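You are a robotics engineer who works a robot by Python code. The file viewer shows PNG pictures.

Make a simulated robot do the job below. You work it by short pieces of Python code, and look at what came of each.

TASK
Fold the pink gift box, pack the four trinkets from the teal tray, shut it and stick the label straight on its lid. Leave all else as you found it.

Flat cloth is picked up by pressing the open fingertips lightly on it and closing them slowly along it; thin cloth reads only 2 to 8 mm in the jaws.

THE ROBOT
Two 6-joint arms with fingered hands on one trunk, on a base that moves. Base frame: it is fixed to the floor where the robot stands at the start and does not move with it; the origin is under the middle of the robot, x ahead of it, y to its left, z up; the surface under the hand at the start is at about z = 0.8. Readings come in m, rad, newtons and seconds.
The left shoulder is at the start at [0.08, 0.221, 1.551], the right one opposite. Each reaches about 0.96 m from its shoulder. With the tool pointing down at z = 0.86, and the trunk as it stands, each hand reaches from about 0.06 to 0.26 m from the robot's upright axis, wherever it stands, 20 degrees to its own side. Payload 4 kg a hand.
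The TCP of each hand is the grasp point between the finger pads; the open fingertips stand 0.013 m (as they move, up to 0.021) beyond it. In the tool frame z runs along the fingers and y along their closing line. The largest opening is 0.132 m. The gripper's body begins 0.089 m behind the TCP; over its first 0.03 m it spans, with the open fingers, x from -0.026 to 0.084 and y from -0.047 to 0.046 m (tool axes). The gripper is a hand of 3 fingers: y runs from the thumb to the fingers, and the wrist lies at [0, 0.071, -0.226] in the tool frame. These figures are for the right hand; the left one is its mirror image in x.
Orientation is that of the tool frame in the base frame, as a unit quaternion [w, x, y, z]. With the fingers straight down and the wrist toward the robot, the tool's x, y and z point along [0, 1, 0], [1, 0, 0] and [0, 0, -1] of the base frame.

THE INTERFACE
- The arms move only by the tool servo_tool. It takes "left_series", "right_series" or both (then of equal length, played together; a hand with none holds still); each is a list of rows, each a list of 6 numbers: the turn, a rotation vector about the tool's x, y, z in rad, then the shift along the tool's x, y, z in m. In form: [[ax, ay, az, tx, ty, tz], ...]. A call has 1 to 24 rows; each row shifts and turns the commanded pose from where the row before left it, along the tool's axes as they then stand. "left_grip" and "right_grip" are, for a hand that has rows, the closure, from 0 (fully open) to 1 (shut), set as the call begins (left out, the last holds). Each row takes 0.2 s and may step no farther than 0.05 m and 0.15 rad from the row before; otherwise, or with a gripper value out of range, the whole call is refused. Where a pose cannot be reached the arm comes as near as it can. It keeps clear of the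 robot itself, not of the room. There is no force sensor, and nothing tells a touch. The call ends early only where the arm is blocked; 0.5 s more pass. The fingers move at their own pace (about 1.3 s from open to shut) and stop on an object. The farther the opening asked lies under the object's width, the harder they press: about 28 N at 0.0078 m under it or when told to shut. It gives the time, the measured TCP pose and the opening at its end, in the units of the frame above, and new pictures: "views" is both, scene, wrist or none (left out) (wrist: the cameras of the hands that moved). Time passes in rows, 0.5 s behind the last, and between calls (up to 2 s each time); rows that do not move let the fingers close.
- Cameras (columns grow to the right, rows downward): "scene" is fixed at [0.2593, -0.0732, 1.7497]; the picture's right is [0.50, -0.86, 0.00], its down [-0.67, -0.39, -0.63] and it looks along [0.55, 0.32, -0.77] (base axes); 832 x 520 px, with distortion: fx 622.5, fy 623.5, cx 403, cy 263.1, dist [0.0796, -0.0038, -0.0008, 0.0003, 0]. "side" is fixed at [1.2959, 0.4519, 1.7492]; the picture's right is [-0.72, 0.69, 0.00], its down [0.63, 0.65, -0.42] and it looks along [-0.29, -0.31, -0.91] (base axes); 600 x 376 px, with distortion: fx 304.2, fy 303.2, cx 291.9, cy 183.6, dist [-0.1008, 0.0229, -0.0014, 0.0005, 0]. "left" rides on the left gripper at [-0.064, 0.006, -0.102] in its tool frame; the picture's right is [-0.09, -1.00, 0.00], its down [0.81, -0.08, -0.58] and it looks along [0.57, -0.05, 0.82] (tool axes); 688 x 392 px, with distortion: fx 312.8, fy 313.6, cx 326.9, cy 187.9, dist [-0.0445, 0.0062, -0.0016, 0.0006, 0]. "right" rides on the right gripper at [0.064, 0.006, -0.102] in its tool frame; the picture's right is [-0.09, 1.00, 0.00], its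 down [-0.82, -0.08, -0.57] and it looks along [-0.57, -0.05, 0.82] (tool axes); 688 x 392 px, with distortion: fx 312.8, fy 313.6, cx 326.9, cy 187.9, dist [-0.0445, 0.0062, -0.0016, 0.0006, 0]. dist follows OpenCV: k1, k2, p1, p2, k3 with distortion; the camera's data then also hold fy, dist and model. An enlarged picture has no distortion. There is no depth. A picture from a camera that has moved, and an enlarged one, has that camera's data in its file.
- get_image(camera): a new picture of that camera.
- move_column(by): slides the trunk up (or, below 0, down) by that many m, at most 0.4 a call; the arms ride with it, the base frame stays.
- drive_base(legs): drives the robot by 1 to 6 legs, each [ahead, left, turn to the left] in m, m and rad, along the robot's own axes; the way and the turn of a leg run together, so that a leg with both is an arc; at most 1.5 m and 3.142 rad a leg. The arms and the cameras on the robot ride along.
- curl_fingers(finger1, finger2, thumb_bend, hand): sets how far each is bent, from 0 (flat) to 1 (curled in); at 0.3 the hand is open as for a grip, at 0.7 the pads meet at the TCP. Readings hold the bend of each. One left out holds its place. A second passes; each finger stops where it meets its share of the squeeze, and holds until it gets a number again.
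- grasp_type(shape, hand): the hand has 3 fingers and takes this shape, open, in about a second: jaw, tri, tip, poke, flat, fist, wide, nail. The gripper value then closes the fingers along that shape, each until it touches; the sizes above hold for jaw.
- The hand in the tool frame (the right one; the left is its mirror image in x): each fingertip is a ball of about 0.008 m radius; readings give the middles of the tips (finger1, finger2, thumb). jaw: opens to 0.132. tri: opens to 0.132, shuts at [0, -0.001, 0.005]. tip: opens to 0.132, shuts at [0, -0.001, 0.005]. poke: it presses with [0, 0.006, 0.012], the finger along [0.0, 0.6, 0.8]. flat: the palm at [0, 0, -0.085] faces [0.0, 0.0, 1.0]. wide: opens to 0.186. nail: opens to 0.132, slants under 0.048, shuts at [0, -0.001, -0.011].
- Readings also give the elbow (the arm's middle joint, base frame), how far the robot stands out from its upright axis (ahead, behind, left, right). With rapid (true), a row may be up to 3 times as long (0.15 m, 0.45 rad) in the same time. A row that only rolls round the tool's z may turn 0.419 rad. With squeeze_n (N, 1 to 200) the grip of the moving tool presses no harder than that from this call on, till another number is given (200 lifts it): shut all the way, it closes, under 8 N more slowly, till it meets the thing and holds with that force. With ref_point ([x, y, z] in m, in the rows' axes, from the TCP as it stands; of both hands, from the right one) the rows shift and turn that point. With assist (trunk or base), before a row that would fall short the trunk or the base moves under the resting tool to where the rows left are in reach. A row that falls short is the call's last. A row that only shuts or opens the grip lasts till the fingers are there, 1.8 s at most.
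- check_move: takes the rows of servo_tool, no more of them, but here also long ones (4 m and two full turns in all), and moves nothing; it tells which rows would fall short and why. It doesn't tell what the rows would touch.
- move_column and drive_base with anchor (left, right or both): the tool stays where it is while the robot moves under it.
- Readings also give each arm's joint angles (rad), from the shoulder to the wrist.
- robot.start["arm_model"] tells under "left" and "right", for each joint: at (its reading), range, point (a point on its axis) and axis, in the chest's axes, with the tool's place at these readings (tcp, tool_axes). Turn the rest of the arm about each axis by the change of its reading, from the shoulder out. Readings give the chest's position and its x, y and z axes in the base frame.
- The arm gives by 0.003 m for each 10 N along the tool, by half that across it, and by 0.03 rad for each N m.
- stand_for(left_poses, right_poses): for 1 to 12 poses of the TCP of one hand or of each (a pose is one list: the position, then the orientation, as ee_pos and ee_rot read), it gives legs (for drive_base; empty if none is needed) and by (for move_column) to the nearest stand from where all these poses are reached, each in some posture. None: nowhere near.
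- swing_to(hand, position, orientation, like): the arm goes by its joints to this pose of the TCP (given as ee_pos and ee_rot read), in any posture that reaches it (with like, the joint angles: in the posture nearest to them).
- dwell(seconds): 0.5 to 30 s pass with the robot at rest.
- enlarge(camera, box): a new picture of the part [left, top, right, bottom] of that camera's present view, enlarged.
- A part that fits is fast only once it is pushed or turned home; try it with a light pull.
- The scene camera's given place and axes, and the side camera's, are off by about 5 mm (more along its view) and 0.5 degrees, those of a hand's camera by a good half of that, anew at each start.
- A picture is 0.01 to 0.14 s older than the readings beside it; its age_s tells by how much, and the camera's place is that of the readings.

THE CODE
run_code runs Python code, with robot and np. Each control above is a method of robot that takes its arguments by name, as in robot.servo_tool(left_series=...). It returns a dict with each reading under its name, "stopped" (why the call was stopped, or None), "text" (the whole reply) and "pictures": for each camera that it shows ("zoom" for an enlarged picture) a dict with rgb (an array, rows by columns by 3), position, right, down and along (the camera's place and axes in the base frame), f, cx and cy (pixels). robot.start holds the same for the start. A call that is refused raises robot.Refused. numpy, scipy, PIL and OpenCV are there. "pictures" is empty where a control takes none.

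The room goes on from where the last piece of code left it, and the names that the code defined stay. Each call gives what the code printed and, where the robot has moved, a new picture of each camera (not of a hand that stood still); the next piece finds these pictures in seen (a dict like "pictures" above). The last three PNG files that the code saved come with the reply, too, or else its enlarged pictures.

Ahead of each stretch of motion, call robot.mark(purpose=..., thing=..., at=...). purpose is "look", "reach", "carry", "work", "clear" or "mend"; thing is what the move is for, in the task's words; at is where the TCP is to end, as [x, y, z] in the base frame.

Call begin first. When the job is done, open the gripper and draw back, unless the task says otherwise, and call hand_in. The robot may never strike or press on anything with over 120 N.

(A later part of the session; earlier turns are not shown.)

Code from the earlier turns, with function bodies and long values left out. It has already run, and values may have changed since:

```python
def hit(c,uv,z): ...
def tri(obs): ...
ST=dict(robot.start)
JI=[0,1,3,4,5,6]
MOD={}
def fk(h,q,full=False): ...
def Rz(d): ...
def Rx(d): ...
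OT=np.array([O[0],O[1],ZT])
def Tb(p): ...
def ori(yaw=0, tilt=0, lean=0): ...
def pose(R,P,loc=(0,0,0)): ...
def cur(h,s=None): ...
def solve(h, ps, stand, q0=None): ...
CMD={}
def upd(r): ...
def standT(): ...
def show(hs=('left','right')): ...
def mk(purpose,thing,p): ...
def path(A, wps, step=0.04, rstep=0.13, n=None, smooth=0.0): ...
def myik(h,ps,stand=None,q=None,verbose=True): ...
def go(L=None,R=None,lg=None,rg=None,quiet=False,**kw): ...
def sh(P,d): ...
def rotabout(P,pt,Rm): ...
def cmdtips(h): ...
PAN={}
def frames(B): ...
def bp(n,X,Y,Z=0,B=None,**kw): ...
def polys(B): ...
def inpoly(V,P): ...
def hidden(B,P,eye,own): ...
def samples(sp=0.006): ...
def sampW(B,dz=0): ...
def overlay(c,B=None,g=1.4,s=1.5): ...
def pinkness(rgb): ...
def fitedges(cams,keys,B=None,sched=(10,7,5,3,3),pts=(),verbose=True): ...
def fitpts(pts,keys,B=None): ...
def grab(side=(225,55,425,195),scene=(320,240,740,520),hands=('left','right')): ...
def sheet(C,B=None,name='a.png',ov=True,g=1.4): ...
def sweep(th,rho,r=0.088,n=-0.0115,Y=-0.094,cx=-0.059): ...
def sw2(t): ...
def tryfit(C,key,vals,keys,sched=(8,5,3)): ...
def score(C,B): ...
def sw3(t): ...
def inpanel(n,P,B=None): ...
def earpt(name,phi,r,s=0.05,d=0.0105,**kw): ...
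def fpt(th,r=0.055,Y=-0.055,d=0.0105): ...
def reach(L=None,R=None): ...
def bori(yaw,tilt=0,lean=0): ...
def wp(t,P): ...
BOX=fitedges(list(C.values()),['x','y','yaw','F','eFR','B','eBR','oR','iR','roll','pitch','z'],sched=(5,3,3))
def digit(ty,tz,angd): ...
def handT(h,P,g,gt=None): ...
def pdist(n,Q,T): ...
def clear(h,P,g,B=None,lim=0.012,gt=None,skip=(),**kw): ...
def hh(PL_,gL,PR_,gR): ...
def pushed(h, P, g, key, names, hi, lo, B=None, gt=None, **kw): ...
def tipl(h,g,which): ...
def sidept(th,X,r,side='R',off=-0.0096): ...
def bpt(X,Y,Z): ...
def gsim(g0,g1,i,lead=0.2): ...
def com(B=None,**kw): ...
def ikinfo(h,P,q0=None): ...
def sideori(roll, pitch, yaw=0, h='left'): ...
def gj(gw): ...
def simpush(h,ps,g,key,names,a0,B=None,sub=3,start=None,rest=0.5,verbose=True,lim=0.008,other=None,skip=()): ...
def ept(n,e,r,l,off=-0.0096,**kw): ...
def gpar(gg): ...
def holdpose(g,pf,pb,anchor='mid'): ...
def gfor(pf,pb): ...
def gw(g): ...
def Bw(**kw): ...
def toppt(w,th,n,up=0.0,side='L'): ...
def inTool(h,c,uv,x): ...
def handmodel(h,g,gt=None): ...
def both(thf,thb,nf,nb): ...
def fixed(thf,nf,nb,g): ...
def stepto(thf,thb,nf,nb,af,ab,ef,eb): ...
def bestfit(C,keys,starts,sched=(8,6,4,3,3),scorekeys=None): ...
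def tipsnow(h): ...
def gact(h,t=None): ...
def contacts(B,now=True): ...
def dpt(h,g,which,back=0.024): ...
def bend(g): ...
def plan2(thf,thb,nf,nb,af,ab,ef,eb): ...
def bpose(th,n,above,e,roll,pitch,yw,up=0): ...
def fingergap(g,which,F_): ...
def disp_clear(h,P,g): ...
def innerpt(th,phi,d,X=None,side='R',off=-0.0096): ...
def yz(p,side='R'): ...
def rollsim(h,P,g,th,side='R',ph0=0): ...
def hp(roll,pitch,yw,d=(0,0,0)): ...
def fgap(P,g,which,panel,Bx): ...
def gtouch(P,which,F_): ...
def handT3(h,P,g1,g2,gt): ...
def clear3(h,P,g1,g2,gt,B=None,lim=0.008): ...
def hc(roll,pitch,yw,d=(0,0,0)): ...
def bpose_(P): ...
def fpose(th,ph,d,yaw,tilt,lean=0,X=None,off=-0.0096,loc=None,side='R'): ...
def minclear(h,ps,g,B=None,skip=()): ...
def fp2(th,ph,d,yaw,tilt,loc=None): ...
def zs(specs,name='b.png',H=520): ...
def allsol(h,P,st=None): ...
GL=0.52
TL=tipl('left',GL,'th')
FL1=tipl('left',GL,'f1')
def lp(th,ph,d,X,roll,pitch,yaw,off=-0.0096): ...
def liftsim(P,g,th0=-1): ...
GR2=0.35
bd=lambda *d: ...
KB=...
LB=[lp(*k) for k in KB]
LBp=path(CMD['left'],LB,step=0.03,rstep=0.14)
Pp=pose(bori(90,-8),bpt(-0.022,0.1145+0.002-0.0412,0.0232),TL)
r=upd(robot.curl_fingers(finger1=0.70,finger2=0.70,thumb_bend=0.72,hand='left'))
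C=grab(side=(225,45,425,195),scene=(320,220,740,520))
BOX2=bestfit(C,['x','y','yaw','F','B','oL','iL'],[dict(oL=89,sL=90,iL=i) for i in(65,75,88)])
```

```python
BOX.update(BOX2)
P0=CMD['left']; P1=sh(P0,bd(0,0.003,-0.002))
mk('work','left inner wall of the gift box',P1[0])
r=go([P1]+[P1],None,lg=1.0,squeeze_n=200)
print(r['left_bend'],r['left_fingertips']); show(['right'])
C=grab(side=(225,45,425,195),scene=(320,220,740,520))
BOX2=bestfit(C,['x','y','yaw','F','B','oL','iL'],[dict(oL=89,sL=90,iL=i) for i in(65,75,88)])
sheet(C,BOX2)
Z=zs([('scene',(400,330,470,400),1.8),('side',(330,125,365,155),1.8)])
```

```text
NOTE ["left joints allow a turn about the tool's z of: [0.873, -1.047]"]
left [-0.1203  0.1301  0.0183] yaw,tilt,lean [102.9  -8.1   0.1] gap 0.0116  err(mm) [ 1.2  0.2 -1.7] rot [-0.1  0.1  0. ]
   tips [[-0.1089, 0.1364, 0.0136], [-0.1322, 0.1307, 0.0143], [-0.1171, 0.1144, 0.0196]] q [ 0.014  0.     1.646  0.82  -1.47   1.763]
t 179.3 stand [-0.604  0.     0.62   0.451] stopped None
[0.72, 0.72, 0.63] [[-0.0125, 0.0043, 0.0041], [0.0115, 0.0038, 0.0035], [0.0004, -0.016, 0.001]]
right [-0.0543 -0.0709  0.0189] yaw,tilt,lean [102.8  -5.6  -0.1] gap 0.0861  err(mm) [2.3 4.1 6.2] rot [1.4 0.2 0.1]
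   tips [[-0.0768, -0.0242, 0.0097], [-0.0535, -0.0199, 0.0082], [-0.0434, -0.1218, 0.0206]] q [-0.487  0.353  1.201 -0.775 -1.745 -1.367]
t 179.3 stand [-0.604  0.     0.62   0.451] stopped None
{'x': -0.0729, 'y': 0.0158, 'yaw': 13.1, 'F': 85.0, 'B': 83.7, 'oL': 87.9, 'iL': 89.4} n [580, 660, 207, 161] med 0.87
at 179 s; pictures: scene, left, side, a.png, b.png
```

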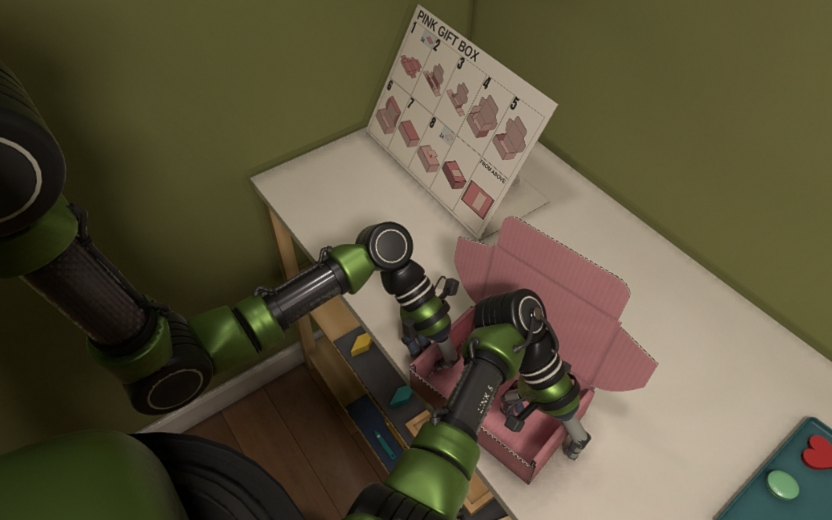

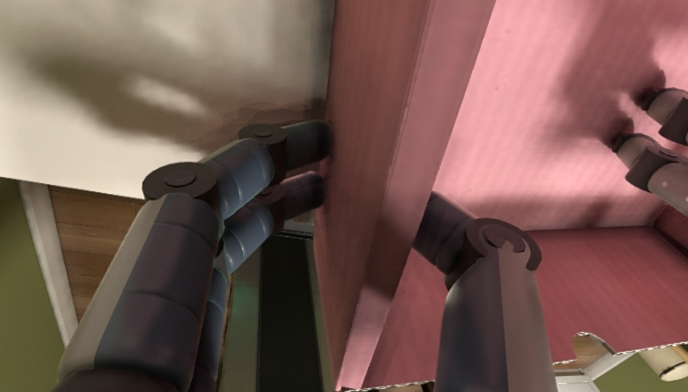

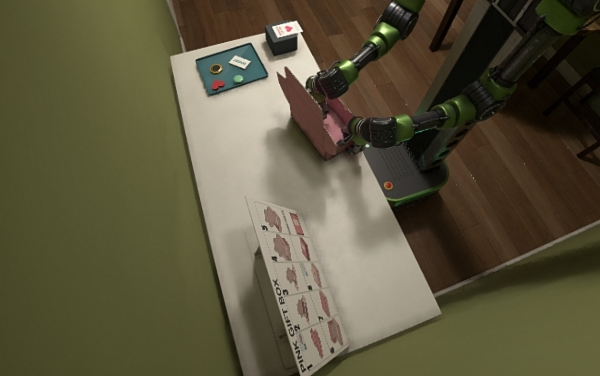

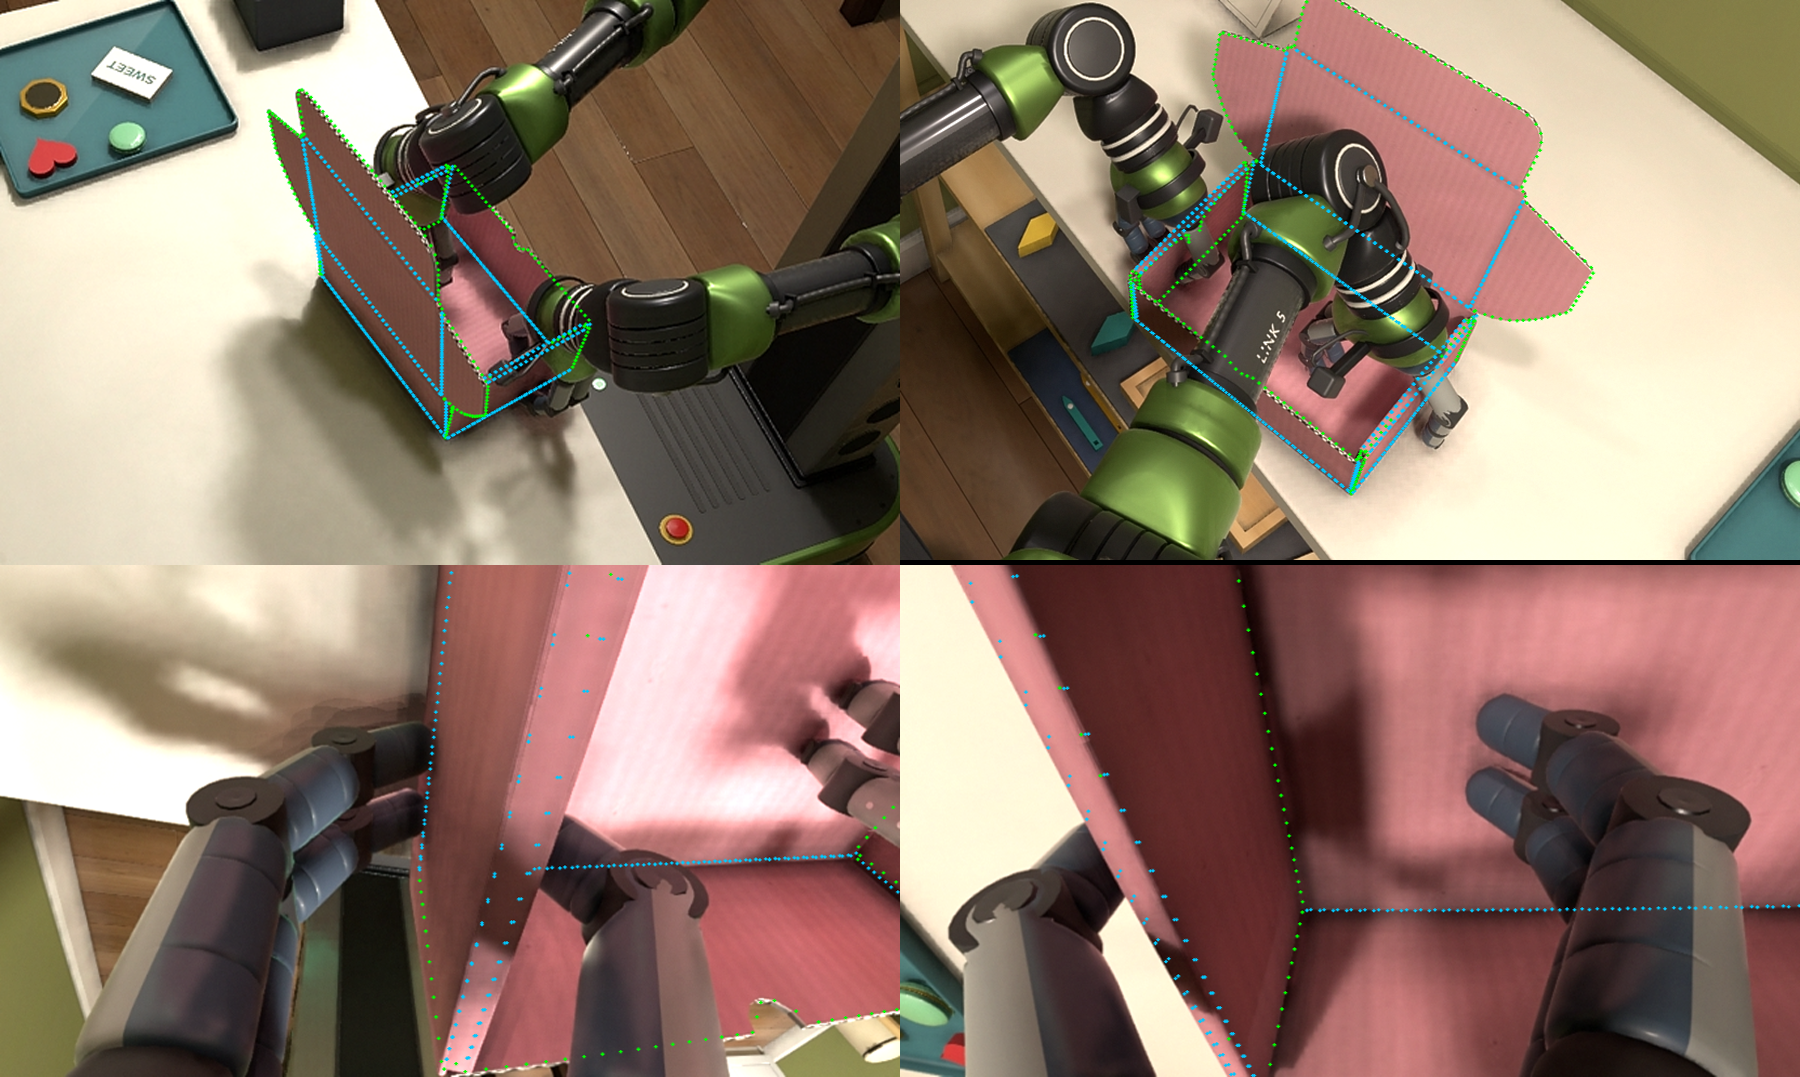

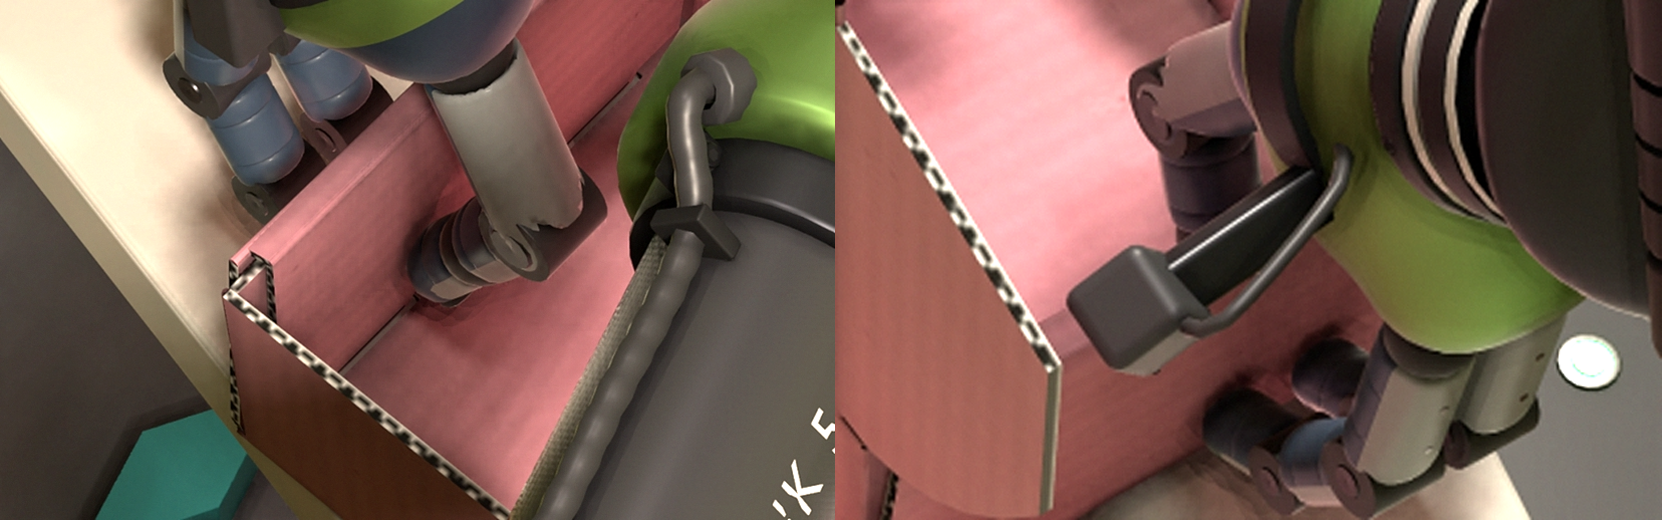

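```python
BOX.update(BOX2)
P0=CMD['left']; pin=cur('left')[0]+cur('left')[1]@np.array([0,-0.006,0.002])
P1=sh(P0,bd(0,-0.001,-0.002))
P2=rotabout(sh(P0,bd(0,-0.001,-0.006)),pin-[0,0,0.005],Rz(BOX['yaw'])@Rx(8)@Rz(-BOX['yaw']))
print(bpose_(P0),bpose_(P2))
mk('work','tabs of the left inner wall',P2[0])
r=go([P1]+path(P1,[P2],n=2))
print(r['left_bend'],r['left_fingertips'])
C=grab(side=(225,45,425,195),scene=(320,220,740,520))
BOX2=bestfit(C,['x','y','yaw','F','B','oL','oR','lid'],[{}])
Z=zs([('scene',(400,340,460,400),1.8),('scene',(440,300,490,350),1.8),('left',(300,0,460,160),2.2),('left',(280,230,440,392),2.2)])
print({k:np.round(p['poly'][:,:2],4).tolist() for k,p in PAN.items() if k in('B','lid','tuck','flR')})
print({k:(np.round(p['hp'],4).tolist(),np.round(p['ax'],2).tolist()) for k,p in PAN.items() if k in('B','lid','tuck','flR','flL')})
```

```text
([-0.0216, 0.1221, 0.0195], [89.8, -8.0, 0.0]) ([-0.0216, 0.1208, 0.0142], [89.8, -0.0, 0.0])
NOTE ["left joints allow a turn about the tool's z of: [0.873, -0.873]"]
left [-0.1201  0.1297  0.0182] yaw,tilt,lean [102.8  -0.4  -0.2] gap 0.0111  err(mm) [1.1 1.1 3.5] rot [-0.4 -0.3 -0. ]
   tips [[-0.1089, 0.1366, 0.0141], [-0.1322, 0.1308, 0.0146], [-0.117, 0.114, 0.0173]] q [-0.061  0.019  1.656  0.677 -1.471  1.852]
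t 180.7 stand [-0.605  0.     0.62   0.565] stopped None
[0.72, 0.72, 0.63] [[-0.0125, 0.0043, 0.0041], [0.0115, 0.0038, 0.0035], [0.0004, -0.016, 0.001]]
{'x': -0.0729, 'y': 0.0164, 'yaw': 13.0, 'F': 85.2, 'B': 83.6, 'oL': 85.5, 'oR': 88.7, 'lid': 0.2} n [586, 631, 152, 169] med 0.8
{'B': [[0.0765, -0.1158], [0.0765, 0.1158], [0.152, 0.1158], [0.152, -0.1158]], 'lid': [[0.152, -0.1082], [0.152, 0.1082], [0.302, 0.1082], [0.302, -0.1082]], 'tuck': [[0.302, -0.103], [0.302, 0.103], [0.35, 0.103], [0.3645, 0.097], [0.371, 0.081], [0.371, -0.081], [0.3645, -0.097], [0.35, -0.103]], 'flR': [[0.1522, -0.1082], [0.155, -0.118], [0.161, -0.13], [0.171, -0.143], [0.19, -0.158], [0.2175, -0.174], [0.2715, -0.174], [0.295, -0.1082]]}
{'B': ([0.0765, 0.0, -0.0008], [0.0, -1.0, 0.0]), 'lid': ([0.1515, 0.0, -0.0008], [0.0, -1.0, 0.0]), 'tuck': ([0.3015, 0.0, -0.0008], [0.0, -1.0, 0.0]), 'flL': ([0.0, 0.1075, -0.0008], [1.0, 0.0, 0.0]), 'flR': ([0.0, -0.1075, -0.0008], [-1.0, 0.0, 0.0])}
at 181 s; pictures: scene, left, side, b.png
```

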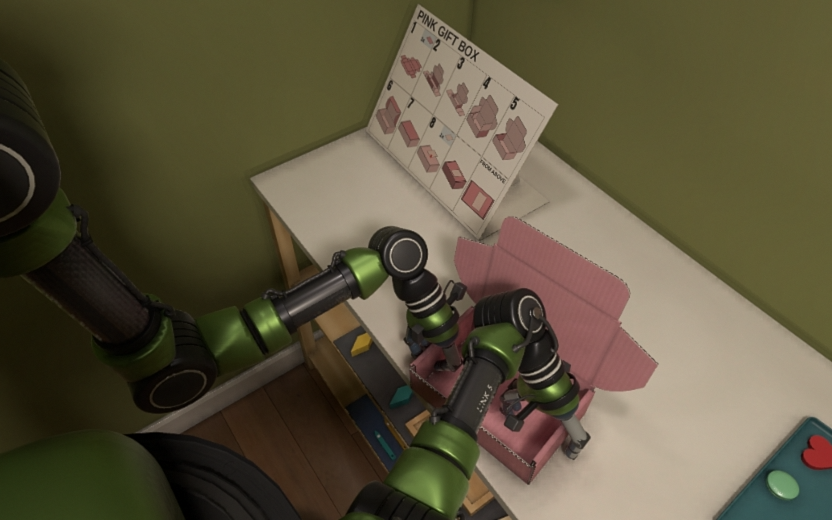

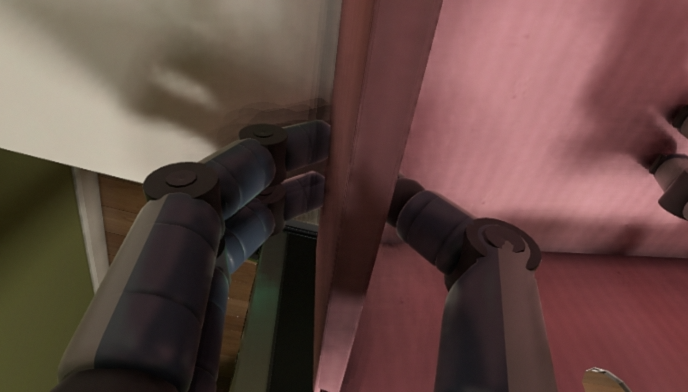

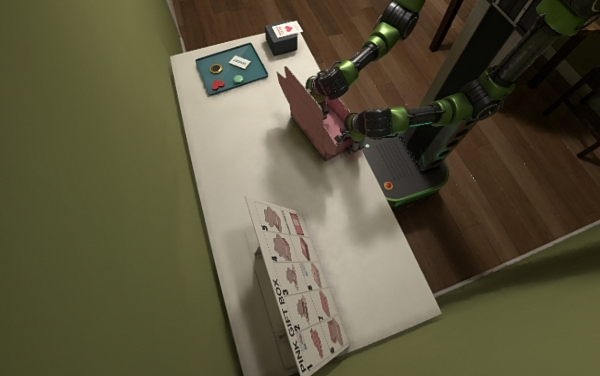

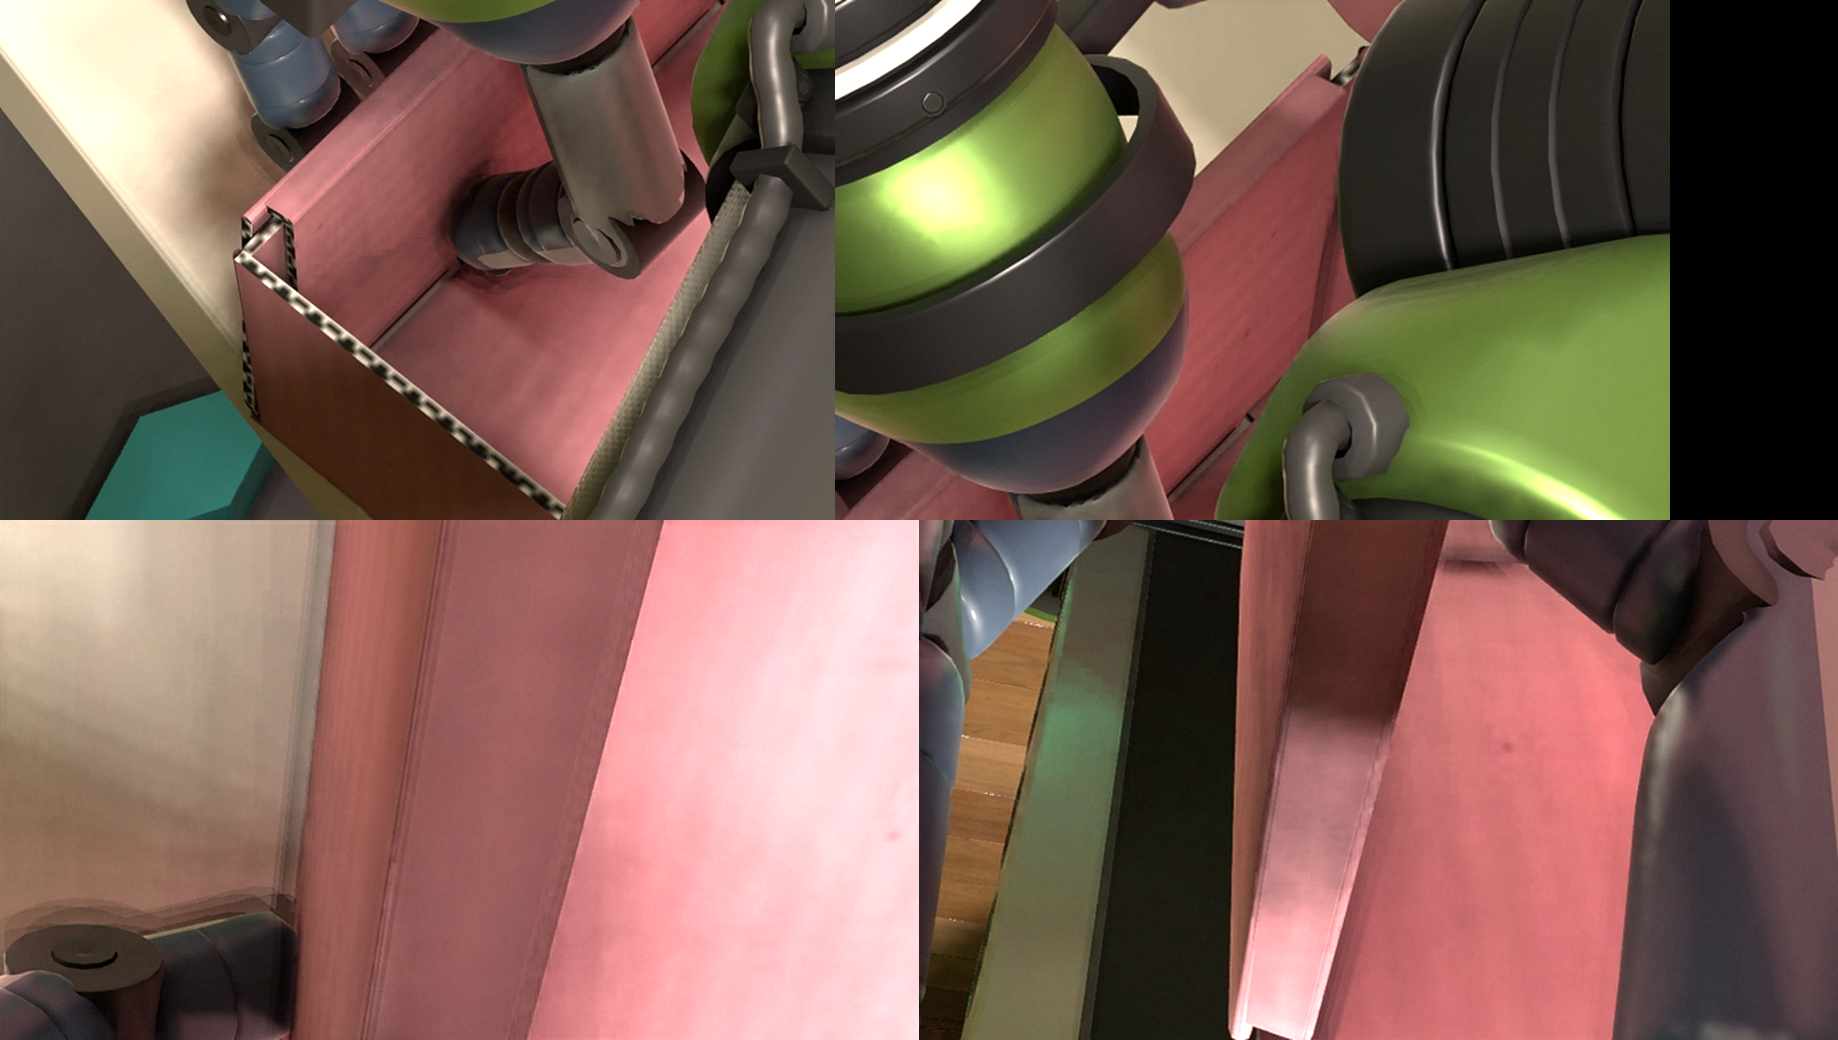

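```python
BOX.update(BOX2); BOX.update(lid=0,oL=89,oR=88.5,sL=90,iL=90,sR=90,iR=90)
ZT=zs([('side',(195,40,275,98),1.3),('scene',(740,415,832,520),1.5),('side',(203,52,258,94),1.3),('side',(258,14,310,60),1.3)],H=560)
print([z['rgb'].shape for z in ZT])
```

```text
[(377, 600, 3), (518, 832, 3), (377, 600, 3), (377, 600, 3)]
at 181 s; pictures: b.png
```

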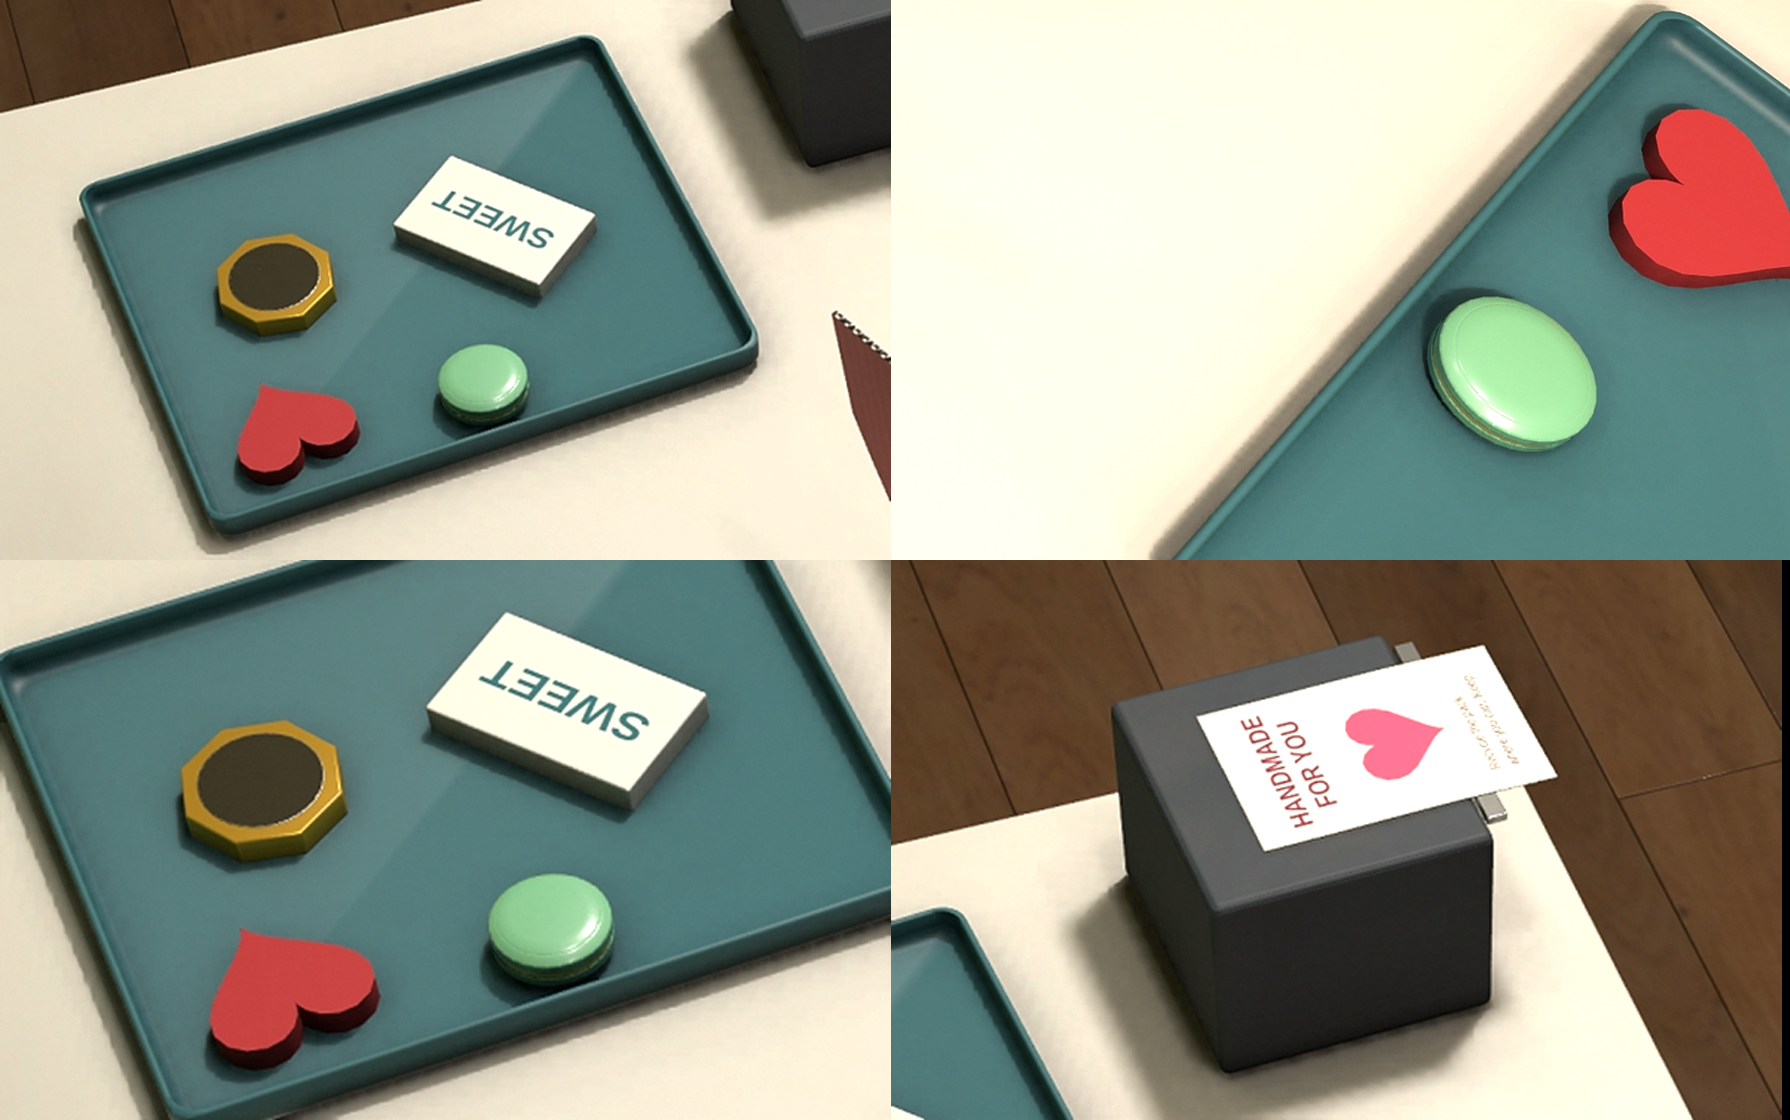

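```python
S3=lambda x,y:((x+.5)/1.4854-.5,(y-560+.5)/1.4854-.5)
S1=lambda x,y:((x+.5)/1.4854-.5,(y+.5)/1.4854-.5)
S2=lambda x,y:((x-891+.5)/1.0811-.5,(y+.5)/1.0811-.5)
cs,cc,c1=ZT[2],ZT[1],ZT[0]
for nm,a,b in(('notch',(299,1005),(1683,184)),('mac',(551,920),(1517,366))):
    p,e=tri([(cs,S3(*a)),(cc,S2(*b))]); print(nm,np.round(Tb(p),4),e)
Z0=OT[2]
def H(c,uv,z): return Tb(hit(c,uv,Z0+z))
# height of the sweet box from its upright edge
for z in(0.012,0.014,0.016,0.018,0.02,0.022): print(z,np.round(H(cs,S3(632,791),z)[:2],4),np.round(H(cs,S3(630,810),0.001)[:2],4))
for z in(0.015,):
    sw=np.array([H(cs,S3(*p),z) for p in((506,613),(707,692),(632,791),(427,708))]); print(np.round(sw,4),np.round(np.linalg.norm(sw-np.roll(sw,1,0),axis=1),4),sw.mean(0))
    oc=np.array([H(cs,S3(*p),z) for p in((229,727),(287,720),(334,742),(344,785),(304,826),(239,831),(186,808),(182,768))]); print(np.round(oc,4),oc.mean(0),np.round(np.linalg.norm(oc-oc.mean(0),axis=1),4))
    ht=np.array([H(cs,S3(*p),z) for p in((243,928),(285,935),(330,939),(360,955),(377,982),(365,1006),(330,1014),(299,1005),(295,1030),(268,1050),(232,1048),(212,1025),(218,988),(234,955))]); print(np.round(ht,4))
print('tray',np.round([H(c1,S1(*p),0.016) for p in((84,185),(590,34),(758,348),(220,522))],4))
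print('mac',np.round([H(cs,S3(*p),0.016) for p in((490,922),(612,918),(551,874))],4))
```

```text
notch [ 0.2611 -0.3161  0.0116] [array([-1.2, -0.8]), array([-2.5,  0.4])]
mac [ 0.1755 -0.3212  0.0148] [array([-0.3, -0.2]), array([-0.7,  0.1])]
0.012 [ 0.1357 -0.37  ] [ 0.1371 -0.3735]
0.014 [ 0.136  -0.3678] [ 0.1371 -0.3735]
0.016 [ 0.1363 -0.3657] [ 0.1371 -0.3735]
0.018 [ 0.1365 -0.3636] [ 0.1371 -0.3735]
0.02 [ 0.1368 -0.3615] [ 0.1371 -0.3735]
0.022 [ 0.137  -0.3594] [ 0.1371 -0.3735]
[[ 0.1556 -0.4592  0.015 ]
 [ 0.1009 -0.4019  0.015 ]
 [ 0.1361 -0.3668  0.015 ]
 [ 0.1913 -0.425   0.015 ]] [0.0494 0.0793 0.0497 0.0802] [ 0.146  -0.4132  0.015 ]
[[ 0.2558 -0.4379  0.015 ]
 [ 0.2368 -0.4348  0.015 ]
 [ 0.2242 -0.42    0.015 ]
 [ 0.2255 -0.4001  0.015 ]
 [ 0.242  -0.3866  0.015 ]
 [ 0.2627 -0.3913  0.015 ]
 [ 0.277  -0.4068  0.015 ]
 [ 0.2745 -0.4248  0.015 ]] [ 0.2498 -0.4128  0.015 ] [0.0258 0.0255 0.0266 0.0275 0.0274 0.025  0.0278 0.0275]
[[ 0.2705 -0.3496  0.015 ]
 [ 0.2583 -0.3423  0.015 ]
 [ 0.245  -0.336   0.015 ]
 [ 0.2374 -0.3262  0.015 ]
 [ 0.2348 -0.3134  0.015 ]
 [ 0.2407 -0.3048  0.015 ]
 [ 0.2521 -0.3051  0.015 ]
 [ 0.2606 -0.312   0.015 ]
 [ 0.2641 -0.3022  0.015 ]
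 [ 0.2741 -0.2969  0.015 ]
 [ 0.2848 -0.3014  0.015 ]
 [ 0.2887 -0.3128  0.015 ]
 [ 0.2836 -0.3273  0.015 ]
 [ 0.2758 -0.3393  0.015 ]]
tray [[ 0.3227 -0.4953  0.016 ]
 [ 0.0724 -0.5157  0.016 ]
 [ 0.0538 -0.2969  0.016 ]
 [ 0.305  -0.2761  0.016 ]]
mac [[ 0.1944 -0.3254  0.016 ]
 [ 0.1566 -0.3143  0.016 ]
 [ 0.1706 -0.339   0.016 ]]
at 181 s; pictures: none, as the robot has not moved
```

```python
def yzori(y,z):
    z=np.array(z,float); z/=np.linalg.norm(z); y=np.array(y,float); y=y-z*(y@z); y/=np.linalg.norm(y); return np.stack([np.cross(y,z),y,z],1)
def inP(n,B,pt,y,z,loc=(0,0,0.0045)):
    t,R=frames(B)[n]; return pose(R@yzori(y,z),t+R@np.array(pt,float),loc)
cd=lambda d:np.cos(np.radians(d)); sd=lambda d:np.sin(np.radians(d))
def tuckpose(B,phi,lam=30,front=True):
    Bx=dict(B,tuck=phi); return inP('tuck',Bx,(0.302+0.032,-0.088,-0.0008),(0,0,1 if front else -1),(-sd(lam),cd(lam),0)),Bx
def flappose(B,h,phi,lid,lam=35,x=0.105,s=0.045):
    n='flR' if h=='right' else 'flL'; sg=-1 if h=='right' else 1
    Bx=dict(B,lid=lid,flR=phi,flL=phi,tuck=60); return inP(n,Bx,(0.1515+x,sg*(0.1075+s),-0.0008),(0,0,-1),(-cd(lam),-sg*sd(lam),0)),Bx
def seqik(h,ps,st,q0=None):
    q=q0; out=[]; worst=9; e_=0
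    for P in ps:
        q,e,m=solve(h,P,st,q); worst=min(worst,m); e_=max(e_,e); out.append(q)
    return 'err %.3f margin %.2f'%(e_,worst),np.round(out[0],1).tolist(),np.round(out[-1],1).tolist()
TR={'sweet':((0.1453,-0.4185),45),'oct':((0.2498,-0.4175),131),'heart':((0.257,-0.327),168),'mac':((0.1755,-0.3212),175)}
for stb,ch in((-0.07,0.55),(0.0,0.53)):
    st=(-0.52,stb,ch,0); print('STAND',st)
    for k,(p,yw) in TR.items(): print('  ',k,allsol('right',(np.array([*p,0.014]),ori(yw)),st))
    for bx,by,byaw in((-0.045,stb,0),(-0.02,stb,0),(0.01,stb+0.016,13)):
        B=Bw(x=bx,y=by,yaw=byaw); print('  BOX',bx,by,byaw)
        print('    tuck',seqik('right',[tuckpose(B,p)[0] for p in range(0,121,20)],st))
        print('    tuckB',seqik('right',[tuckpose(B,p,front=False)[0] for p in range(0,121,20)],st))
        for h in('right','left'): print('    flap',h,seqik(h,[flappose(B,h,p,0)[0] for p in range(0,96,19)]+[flappose(B,h,93,l)[0] for l in(20,40,60)],st))
        print('    place',seqik('right',[(bp('base',X,Y,0.014,B),Rz(byaw)@ori(90)) for X,Y in((0.03,0.04),(-0.04,-0.04))],st))
```

```text
STAND (-0.52, -0.07, 0.55, 0)
   sweet [[0.12, 0.9, 0.46, -0.55, -1.8, -0.91], [0.12, 0.9, 0.46, 2.59, 1.8, 2.23]]
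   oct []
   heart [[0.03, 0.81, 0.64, -0.17, -0.76, -2.89]]
   mac []
  BOX -0.045 -0.07 0
    tuck ('err 0.690 margin 0.00', [0.1, 0.3, 1.9, 0.8, -1.4, -2.6], [0.3, 0.5, 0.9, 2.4, -1.8, -3.0])
    tuckB ('err 0.214 margin 0.00', [0.2, 0.7, 1.2, 1.5, -2.0, 0.6], [0.2, -0.1, 1.9, 0.9, -1.2, -1.5])
    flap right ('err 0.304 margin 0.00', [0.2, 0.7, 1.3, 1.0, -2.0, 0.5], [-0.4, -0.6, 1.9, 2.2, -0.4, -0.6])
    flap left ('err 0.306 margin 0.00', [0.2, 0.7, 1.3, 1.0, -2.0, 0.5], [-0.3, -0.6, 1.9, 2.2, -0.4, -0.6])
    place ('err 0.061 margin 0.00', [-0.7, 0.5, 1.3, -0.6, -2.0, -1.1], [-0.6, 0.2, 1.7, -0.7, -2.0, -1.3])
  BOX -0.02 -0.07 0
    tuck ('err 0.778 margin 0.00', [0.1, 0.4, 1.8, 0.8, -1.4, -2.6], [0.3, 0.8, 0.5, 2.4, -1.9, -3.0])
    tuckB ('err 0.210 margin 0.00', [0.2, 0.8, 1.1, 1.5, -2.0, 0.5], [0.2, -0.0, 1.9, 0.9, -1.2, -1.4])
    flap right ('err 0.286 margin 0.00', [0.2, 0.8, 1.2, 0.9, -2.0, 0.4], [-0.3, -0.5, 1.9, 2.1, -0.4, -0.5])
    flap left ('err 0.287 margin 0.00', [0.2, 0.8, 1.2, 0.9, -2.0, 0.4], [-0.3, -0.5, 1.9, 2.1, -0.4, -0.5])
    place ('err 0.048 margin 0.00', [-0.6, 0.5, 1.2, -0.6, -2.0, -1.1], [-0.6, 0.2, 1.6, -0.7, -2.0, -1.3])
  BOX 0.01 -0.054000000000000006 13
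    tuck ('err 0.717 margin 0.00', [0.1, 0.6, 1.4, 0.9, -1.4, -2.8], [0.1, 1.0, 0.0, 2.7, -2.0, -3.0])
    tuckB ('err 0.199 margin 0.00', [0.0, 1.3, 0.2, 0.8, -2.0, -0.3], [0.1, 0.2, 1.6, 1.0, -1.3, -1.6])
    flap right ('err 0.199 margin 0.00', [-0.0, 1.2, 0.3, 0.4, -2.0, -0.3], [-0.1, -0.4, 1.8, 1.7, -0.8, -0.1])
    flap left ('err 0.249 margin 0.00', [0.3, 0.7, 1.3, 1.1, -2.0, 0.6], [-0.5, -0.5, 1.9, 0.5, 0.2, 1.1])
    place ('err 0.000 margin 0.05', [-0.7, 0.6, 1.1, -0.7, -1.9, -1.3], [-0.6, 0.3, 1.5, -0.7, -2.0, -1.5])
STAND (-0.52, 0.0, 0.53, 0)
   sweet [[0.23, 0.96, 0.4, -0.59, -1.75, -1.0], [0.23, 0.96, 0.4, 2.55, 1.75, 2.14]]
   oct []
   heart []
   mac []
  BOX -0.045 0.0 0
    tuck ('err 0.667 margin 0.00', [0.1, 0.3, 1.9, 0.8, -1.5, -2.5], [0.3, 0.5, 1.1, 2.4, -1.7, -3.0])
    tuckB ('err 0.213 margin 0.00', [0.2, 0.7, 1.3, 1.6, -2.0, 0.7], [0.2, -0.1, 2.0, 0.9, -1.3, -1.4])
    flap right ('err 0.313 margin 0.00', [0.2, 0.7, 1.3, 1.1, -2.0, 0.6], [-0.4, -0.6, 2.0, 2.1, -0.4, -0.5])
    flap left ('err 0.314 margin 0.00', [0.2, 0.7, 1.3, 1.1, -2.0, 0.5], [-0.3, -0.6, 2.0, 2.1, -0.4, -0.5])
    place ('err 0.079 margin 0.00', [-0.7, 0.5, 1.3, -0.6, -2.0, -1.2], [-0.6, 0.2, 1.7, -0.7, -2.0, -1.3])
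  BOX -0.02 0.0 0
    tuck ('err 0.695 margin 0.00', [0.1, 0.4, 1.8, 0.8, -1.4, -2.6], [0.3, 0.6, 0.8, 2.4, -1.8, -3.0])
    tuckB ('err 0.211 margin 0.00', [0.2, 0.8, 1.1, 1.5, -2.0, 0.6], [0.2, -0.0, 1.9, 0.9, -1.3, -1.4])
    flap right ('err 0.297 margin 0.00', [0.2, 0.8, 1.2, 1.0, -2.0, 0.4], [-0.3, -0.5, 2.0, 1.9, -0.4, -0.3])
    flap left ('err 0.298 margin 0.00', [0.2, 0.8, 1.2, 1.0, -2.0, 0.4], [-0.3, -0.5, 2.0, 1.9, -0.4, -0.3])
    place ('err 0.065 margin 0.00', [-0.6, 0.5, 1.2, -0.6, -2.0, -1.2], [-0.6, 0.2, 1.6, -0.7, -2.0, -1.3])
  BOX 0.01 0.016 13
    tuck ('err 0.736 margin 0.00', [0.1, 0.6, 1.5, 0.9, -1.4, -2.8], [0.1, 0.9, 0.4, 2.6, -1.9, -3.0])
    tuckB ('err 0.210 margin 0.00', [0.0, 1.2, 0.4, 0.9, -2.0, -0.1], [0.1, 0.2, 1.6, 1.0, -1.4, -1.5])
    flap right ('err 0.793 margin 0.00', [0.0, 1.3, 0.2, 0.4, -2.0, -0.3], [0.0, -0.2, 2.4, 1.2, -1.0, -3.0])
    flap left ('err 0.257 margin 0.00', [0.3, 0.7, 1.3, 1.2, -2.0, 0.7], [-0.5, -0.5, 1.9, 0.7, 0.2, 1.0])
    place ('err 0.000 margin 0.01', [-0.7, 0.6, 1.1, -0.7, -1.9, -1.3], [-0.6, 0.3, 1.6, -0.7, -2.0, -1.5])
at 181 s; pictures: none, as the robot has not moved
```

```python
m=MOD['right']; print({k:np.round(v,4).tolist() for k,v in m.items()})
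for h in('right','left'):
    o=fk(h,np.zeros(6),full=True); print(h,[np.round(x,4).tolist() for x in o])
```

```text
{'at': [0.0829, 0.5417, 0.7723, -0.0588, -2.008, -0.0885], 'rng': [[-1.8675, 1.8675], [-1.1519, 2.1642], [0.0349, 2.5656], [-2.8623, 2.8623], [-2.0071, 2.0071], [-3.002, 3.002]], 'pt': [[0.0751, -0.2224, 0.1038], [0.0754, -0.2223, 0.0002], [0.3014, -0.2407, -0.3009], [0.3975, -0.2486, -0.3651], [0.6218, -0.2672, -0.4235], [0.5771, -0.2671, -0.4773]], 'ax': [[0.003, 0.0009, -1.0], [-0.0828, -0.9966, -0.0012], [-0.0828, -0.9966, -0.0012], [0.9647, -0.0799, -0.251], [-0.068, -0.9961, 0.0557], [-0.639, 0.0006, -0.7692]], 'tcp': [0.5522, -0.267, -0.6494], 'R': [[-0.0, 1.0, 0.0049], [1.0, -0.0, 0.0008], [0.0008, 0.0049, -1.0]], 'rng0': [[-1.8675, 1.8675], [-1.1519, 2.1642], [0.0349, 2.5656], [-2.8623, 2.8623], [-2.0071, 2.0071], [-3.002, 3.002]]}
right [[0.169, -0.2214, -0.9347], [[-0.0, 0.7641, 0.6451], [1.0, -0.0006, 0.0007], [0.0009, 0.6451, -0.7641]], [[0.0751, -0.2224, 0.1038], [0.0754, -0.2223, 0.0002], [0.1145, -0.2219, -0.3747], [0.0769, -0.2218, -0.4843], [0.0775, -0.2216, -0.7168], [0.0777, -0.2215, -0.7867]], [[0.003, 0.0009, -1.0], [0.0, -1.0, -0.001], [0.0, -1.0, -0.001], [0.0031, 0.0009, -1.0], [-0.0, -1.0, -0.0009], [0.0031, 0.0009, -1.0]]]
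left [[0.169, 0.2202, -0.9344], [[-0.0001, 0.7642, 0.6449], [1.0, -0.0005, 0.0007], [0.0009, 0.6449, -0.7642]], [[0.0751, 0.2193, 0.1042], [0.0754, 0.2194, 0.0006], [0.1144, 0.2198, -0.3743], [0.0768, 0.2199, -0.4838], [0.0775, 0.22, -0.7164], [0.0777, 0.2201, -0.7863]], [[-0.003, -0.0009, 1.0], [0.0001, -1.0, -0.0009], [0.0001, -1.0, -0.0009], [-0.0029, -0.0009, 1.0], [0.0001, -1.0, -0.0009], [-0.0029, -0.0008, 1.0]]]
at 181 s; pictures: none, as the robot has not moved
```

```python
GEO={}
for h in('right','left'):
    p,R0_,pts,axs=fk(h,np.zeros(6),True); GEO[h]=dict(S=pts[1],u=(pts[2]-pts[1])[[0,2]],f=(pts[4]-pts[2])[[0,2]],R0=R0_,wl=R0_.T@(pts[4]-p),s=-1 if h=='right' else 1)
RNG=MOD['right']['rng']
def _rz(a): c,s=np.cos(a),np.sin(a); return np.array([[c,-s,0],[s,c,0],[0,0,1]])
def _ry(a): c,s=np.cos(a),np.sin(a); return np.array([[c,0,s],[0,1,0],[-s,0,c]])
def aik(h,P,st,branch=-1):
    G=GEO[h]; Rc=Rz(st[3] if len(st)>3 else 0); p=(P[0]-np.array(st[:3]))@Rc; R=Rc.T@P[1]
    w=p+R@G['wl']-G['S']; a1=np.arctan2(w[1],w[0]); r=np.hypot(w[0],w[1]); d=np.hypot(r,w[2])
    lu,lf=np.linalg.norm(G['u']),np.linalg.norm(G['f']); au,af=np.arctan2(G['u'][0],-G['u'][1]),np.arctan2(G['f'][0],-G['f'][1])
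    c=(d*d-lu*lu-lf*lf)/(2*lu*lf); over=max(0,d-lu-lf); e=np.arccos(np.clip(c,-1,1))
    q3=e+au-af; q2=np.arctan2(r,-w[2])-np.arctan2(lf*np.sin(e),lu+lf*np.cos(e))-au
    M=(_rz(a1)@_ry(-q2-q3)).T@R@G['R0'].T
    b=np.arccos(np.clip(M[2,2],-1,1))*(1 if branch<0 else -1); sb=np.sin(b)+1e-12
    a=np.arctan2(M[1,2]/sb,M[0,2]/sb); g=np.arctan2(M[2,1]/sb,-M[2,0]/sb)
    q=np.array([G['s']*a1,q2,q3,G['s']*a,-b,G['s']*g]); mg=np.minimum(q-RNG[:,0],RNG[:,1]-q); mg[2]=min(mg[2],e-0.2-over*20)
    return q,mg.min()
for h in('right','left'): print(np.round(aik(h,cur(h),standT())[0],2),np.array(ST[h+'_joint angles'])[JI])
def aseq(h,ps,st,branch=-1):
    Q=[];m=9
    for P in ps:
        q,mg=aik(h,P,st,branch); Q.append(q); m=min(m,mg)
    Q=np.array(Q)
    if len(Q)>1 and np.abs(np.diff(Q,axis=0)).max()>2.5: m=min(m,-1)
    return m,Q
for sa,sb in((-0.52,-0.07),(-0.52,-0.15),(-0.49,-0.07),(-0.49,-0.15)):
  for ch in(0.52,0.56,0.60):
    st=(sa,sb,ch,0); s=''
    for k,yws in(('sweet',(45,135)),('oct',(86,131,176)),('heart',(154,168)),('mac',(140,160,175))):
        s+=k+' '+' '.join('%d:%.2f'%(y,aik('right',(np.array([*TR[k][0],0.014]),ori(y)),st)[1]) for y in yws)+' | '
    s+='place '+' '.join('%.2f'%min(aik('right',(np.array([bx+X,sb+0.02+Y,0.014]),ori(y)),st)[1] for X in(-0.04,0.03) for Y in(-0.04,0.04)) for bx,y in((-0.04,90),(0.02,90),(0.02,105),(-0.04,135)))
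    print(st[:3],s)
```

```text
[-0.48  0.37  1.17 -0.78 -1.73 -1.36] [-0.487  0.356  1.194 -0.775 -1.744 -1.365]
[-0.06  0.03  1.63  0.68 -1.47  1.84] [-0.061  0.019  1.656  0.677 -1.471  1.852]
(-0.52, -0.07, 0.52) sweet 45:0.08 135:0.54 | oct 86:-0.89 131:0.15 176:0.02 | heart 154:0.32 168:0.09 | mac 140:0.63 160:0.23 175:-0.09 | place -0.25 -0.15 -0.03 0.17
(-0.52, -0.07, 0.56) sweet 45:-0.08 135:0.59 | oct 86:-1.21 131:-0.31 176:0.05 | heart 154:0.08 168:0.13 | mac 140:0.69 160:0.27 175:-0.08 | place -0.16 -0.06 0.06 0.25
(-0.52, -0.07, 0.6) sweet 45:-0.55 135:0.65 | oct 86:-1.56 131:-0.68 176:-0.39 | heart 154:-0.44 168:-0.35 | mac 140:0.55 160:0.31 175:-0.08 | place -0.07 0.04 0.15 0.34
(-0.52, -0.15, 0.52) sweet 45:-0.00 135:0.67 | oct 86:-0.86 131:0.21 176:-0.13 | heart 154:0.27 168:0.26 | mac 140:0.73 160:0.39 175:0.07 | place -0.25 -0.15 -0.03 0.17
(-0.52, -0.15, 0.56) sweet 45:0.04 135:0.72 | oct 86:-1.18 131:-0.24 176:-0.13 | heart 154:-0.02 168:0.12 | mac 140:0.65 160:0.43 175:0.09 | place -0.16 -0.06 0.06 0.25
(-0.52, -0.15, 0.6) sweet 45:-0.47 135:0.70 | oct 86:-1.53 131:-0.61 176:-0.21 | heart 154:-0.52 168:-0.39 | mac 140:0.50 160:0.49 175:0.12 | place -0.07 0.04 0.15 0.34
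(-0.49, -0.07, 0.52) sweet 45:-0.01 135:0.51 | oct 86:-0.34 131:0.46 176:0.02 | heart 154:0.39 168:0.07 | mac 140:0.61 160:0.22 175:-0.09 | place -0.30 -0.21 -0.08 0.13
(-0.49, -0.07, 0.56) sweet 45:0.10 135:0.56 | oct 86:-0.66 131:0.29 176:0.04 | heart 154:0.41 168:0.10 | mac 140:0.66 160:0.25 175:-0.09 | place -0.21 -0.12 0.01 0.21
(-0.49, -0.07, 0.6) sweet 45:0.11 135:0.61 | oct 86:-1.03 131:-0.06 176:0.07 | heart 154:0.20 168:0.13 | mac 140:0.72 160:0.29 175:-0.08 | place -0.11 -0.02 0.10 0.30
(-0.49, -0.15, 0.52) sweet 45:-0.10 135:0.64 | oct 86:-0.30 131:0.49 176:-0.14 | heart 154:0.53 168:0.23 | mac 140:0.68 160:0.38 175:0.07 | place -0.30 -0.21 -0.08 0.13
(-0.49, -0.15, 0.56) sweet 45:0.01 135:0.70 | oct 86:-0.63 131:0.33 176:-0.14 | heart 154:0.37 168:0.27 | mac 140:0.78 160:0.42 175:0.09 | place -0.21 -0.12 0.01 0.21
(-0.49, -0.15, 0.6) sweet 45:0.16 135:0.76 | oct 86:-0.99 131:0.05 176:-0.14 | heart 154:0.13 168:0.23 | mac 140:0.68 160:0.47 175:0.11 | place -0.11 -0.02 0.10 0.30
at 181 s; pictures: none, as the robot has not moved
```

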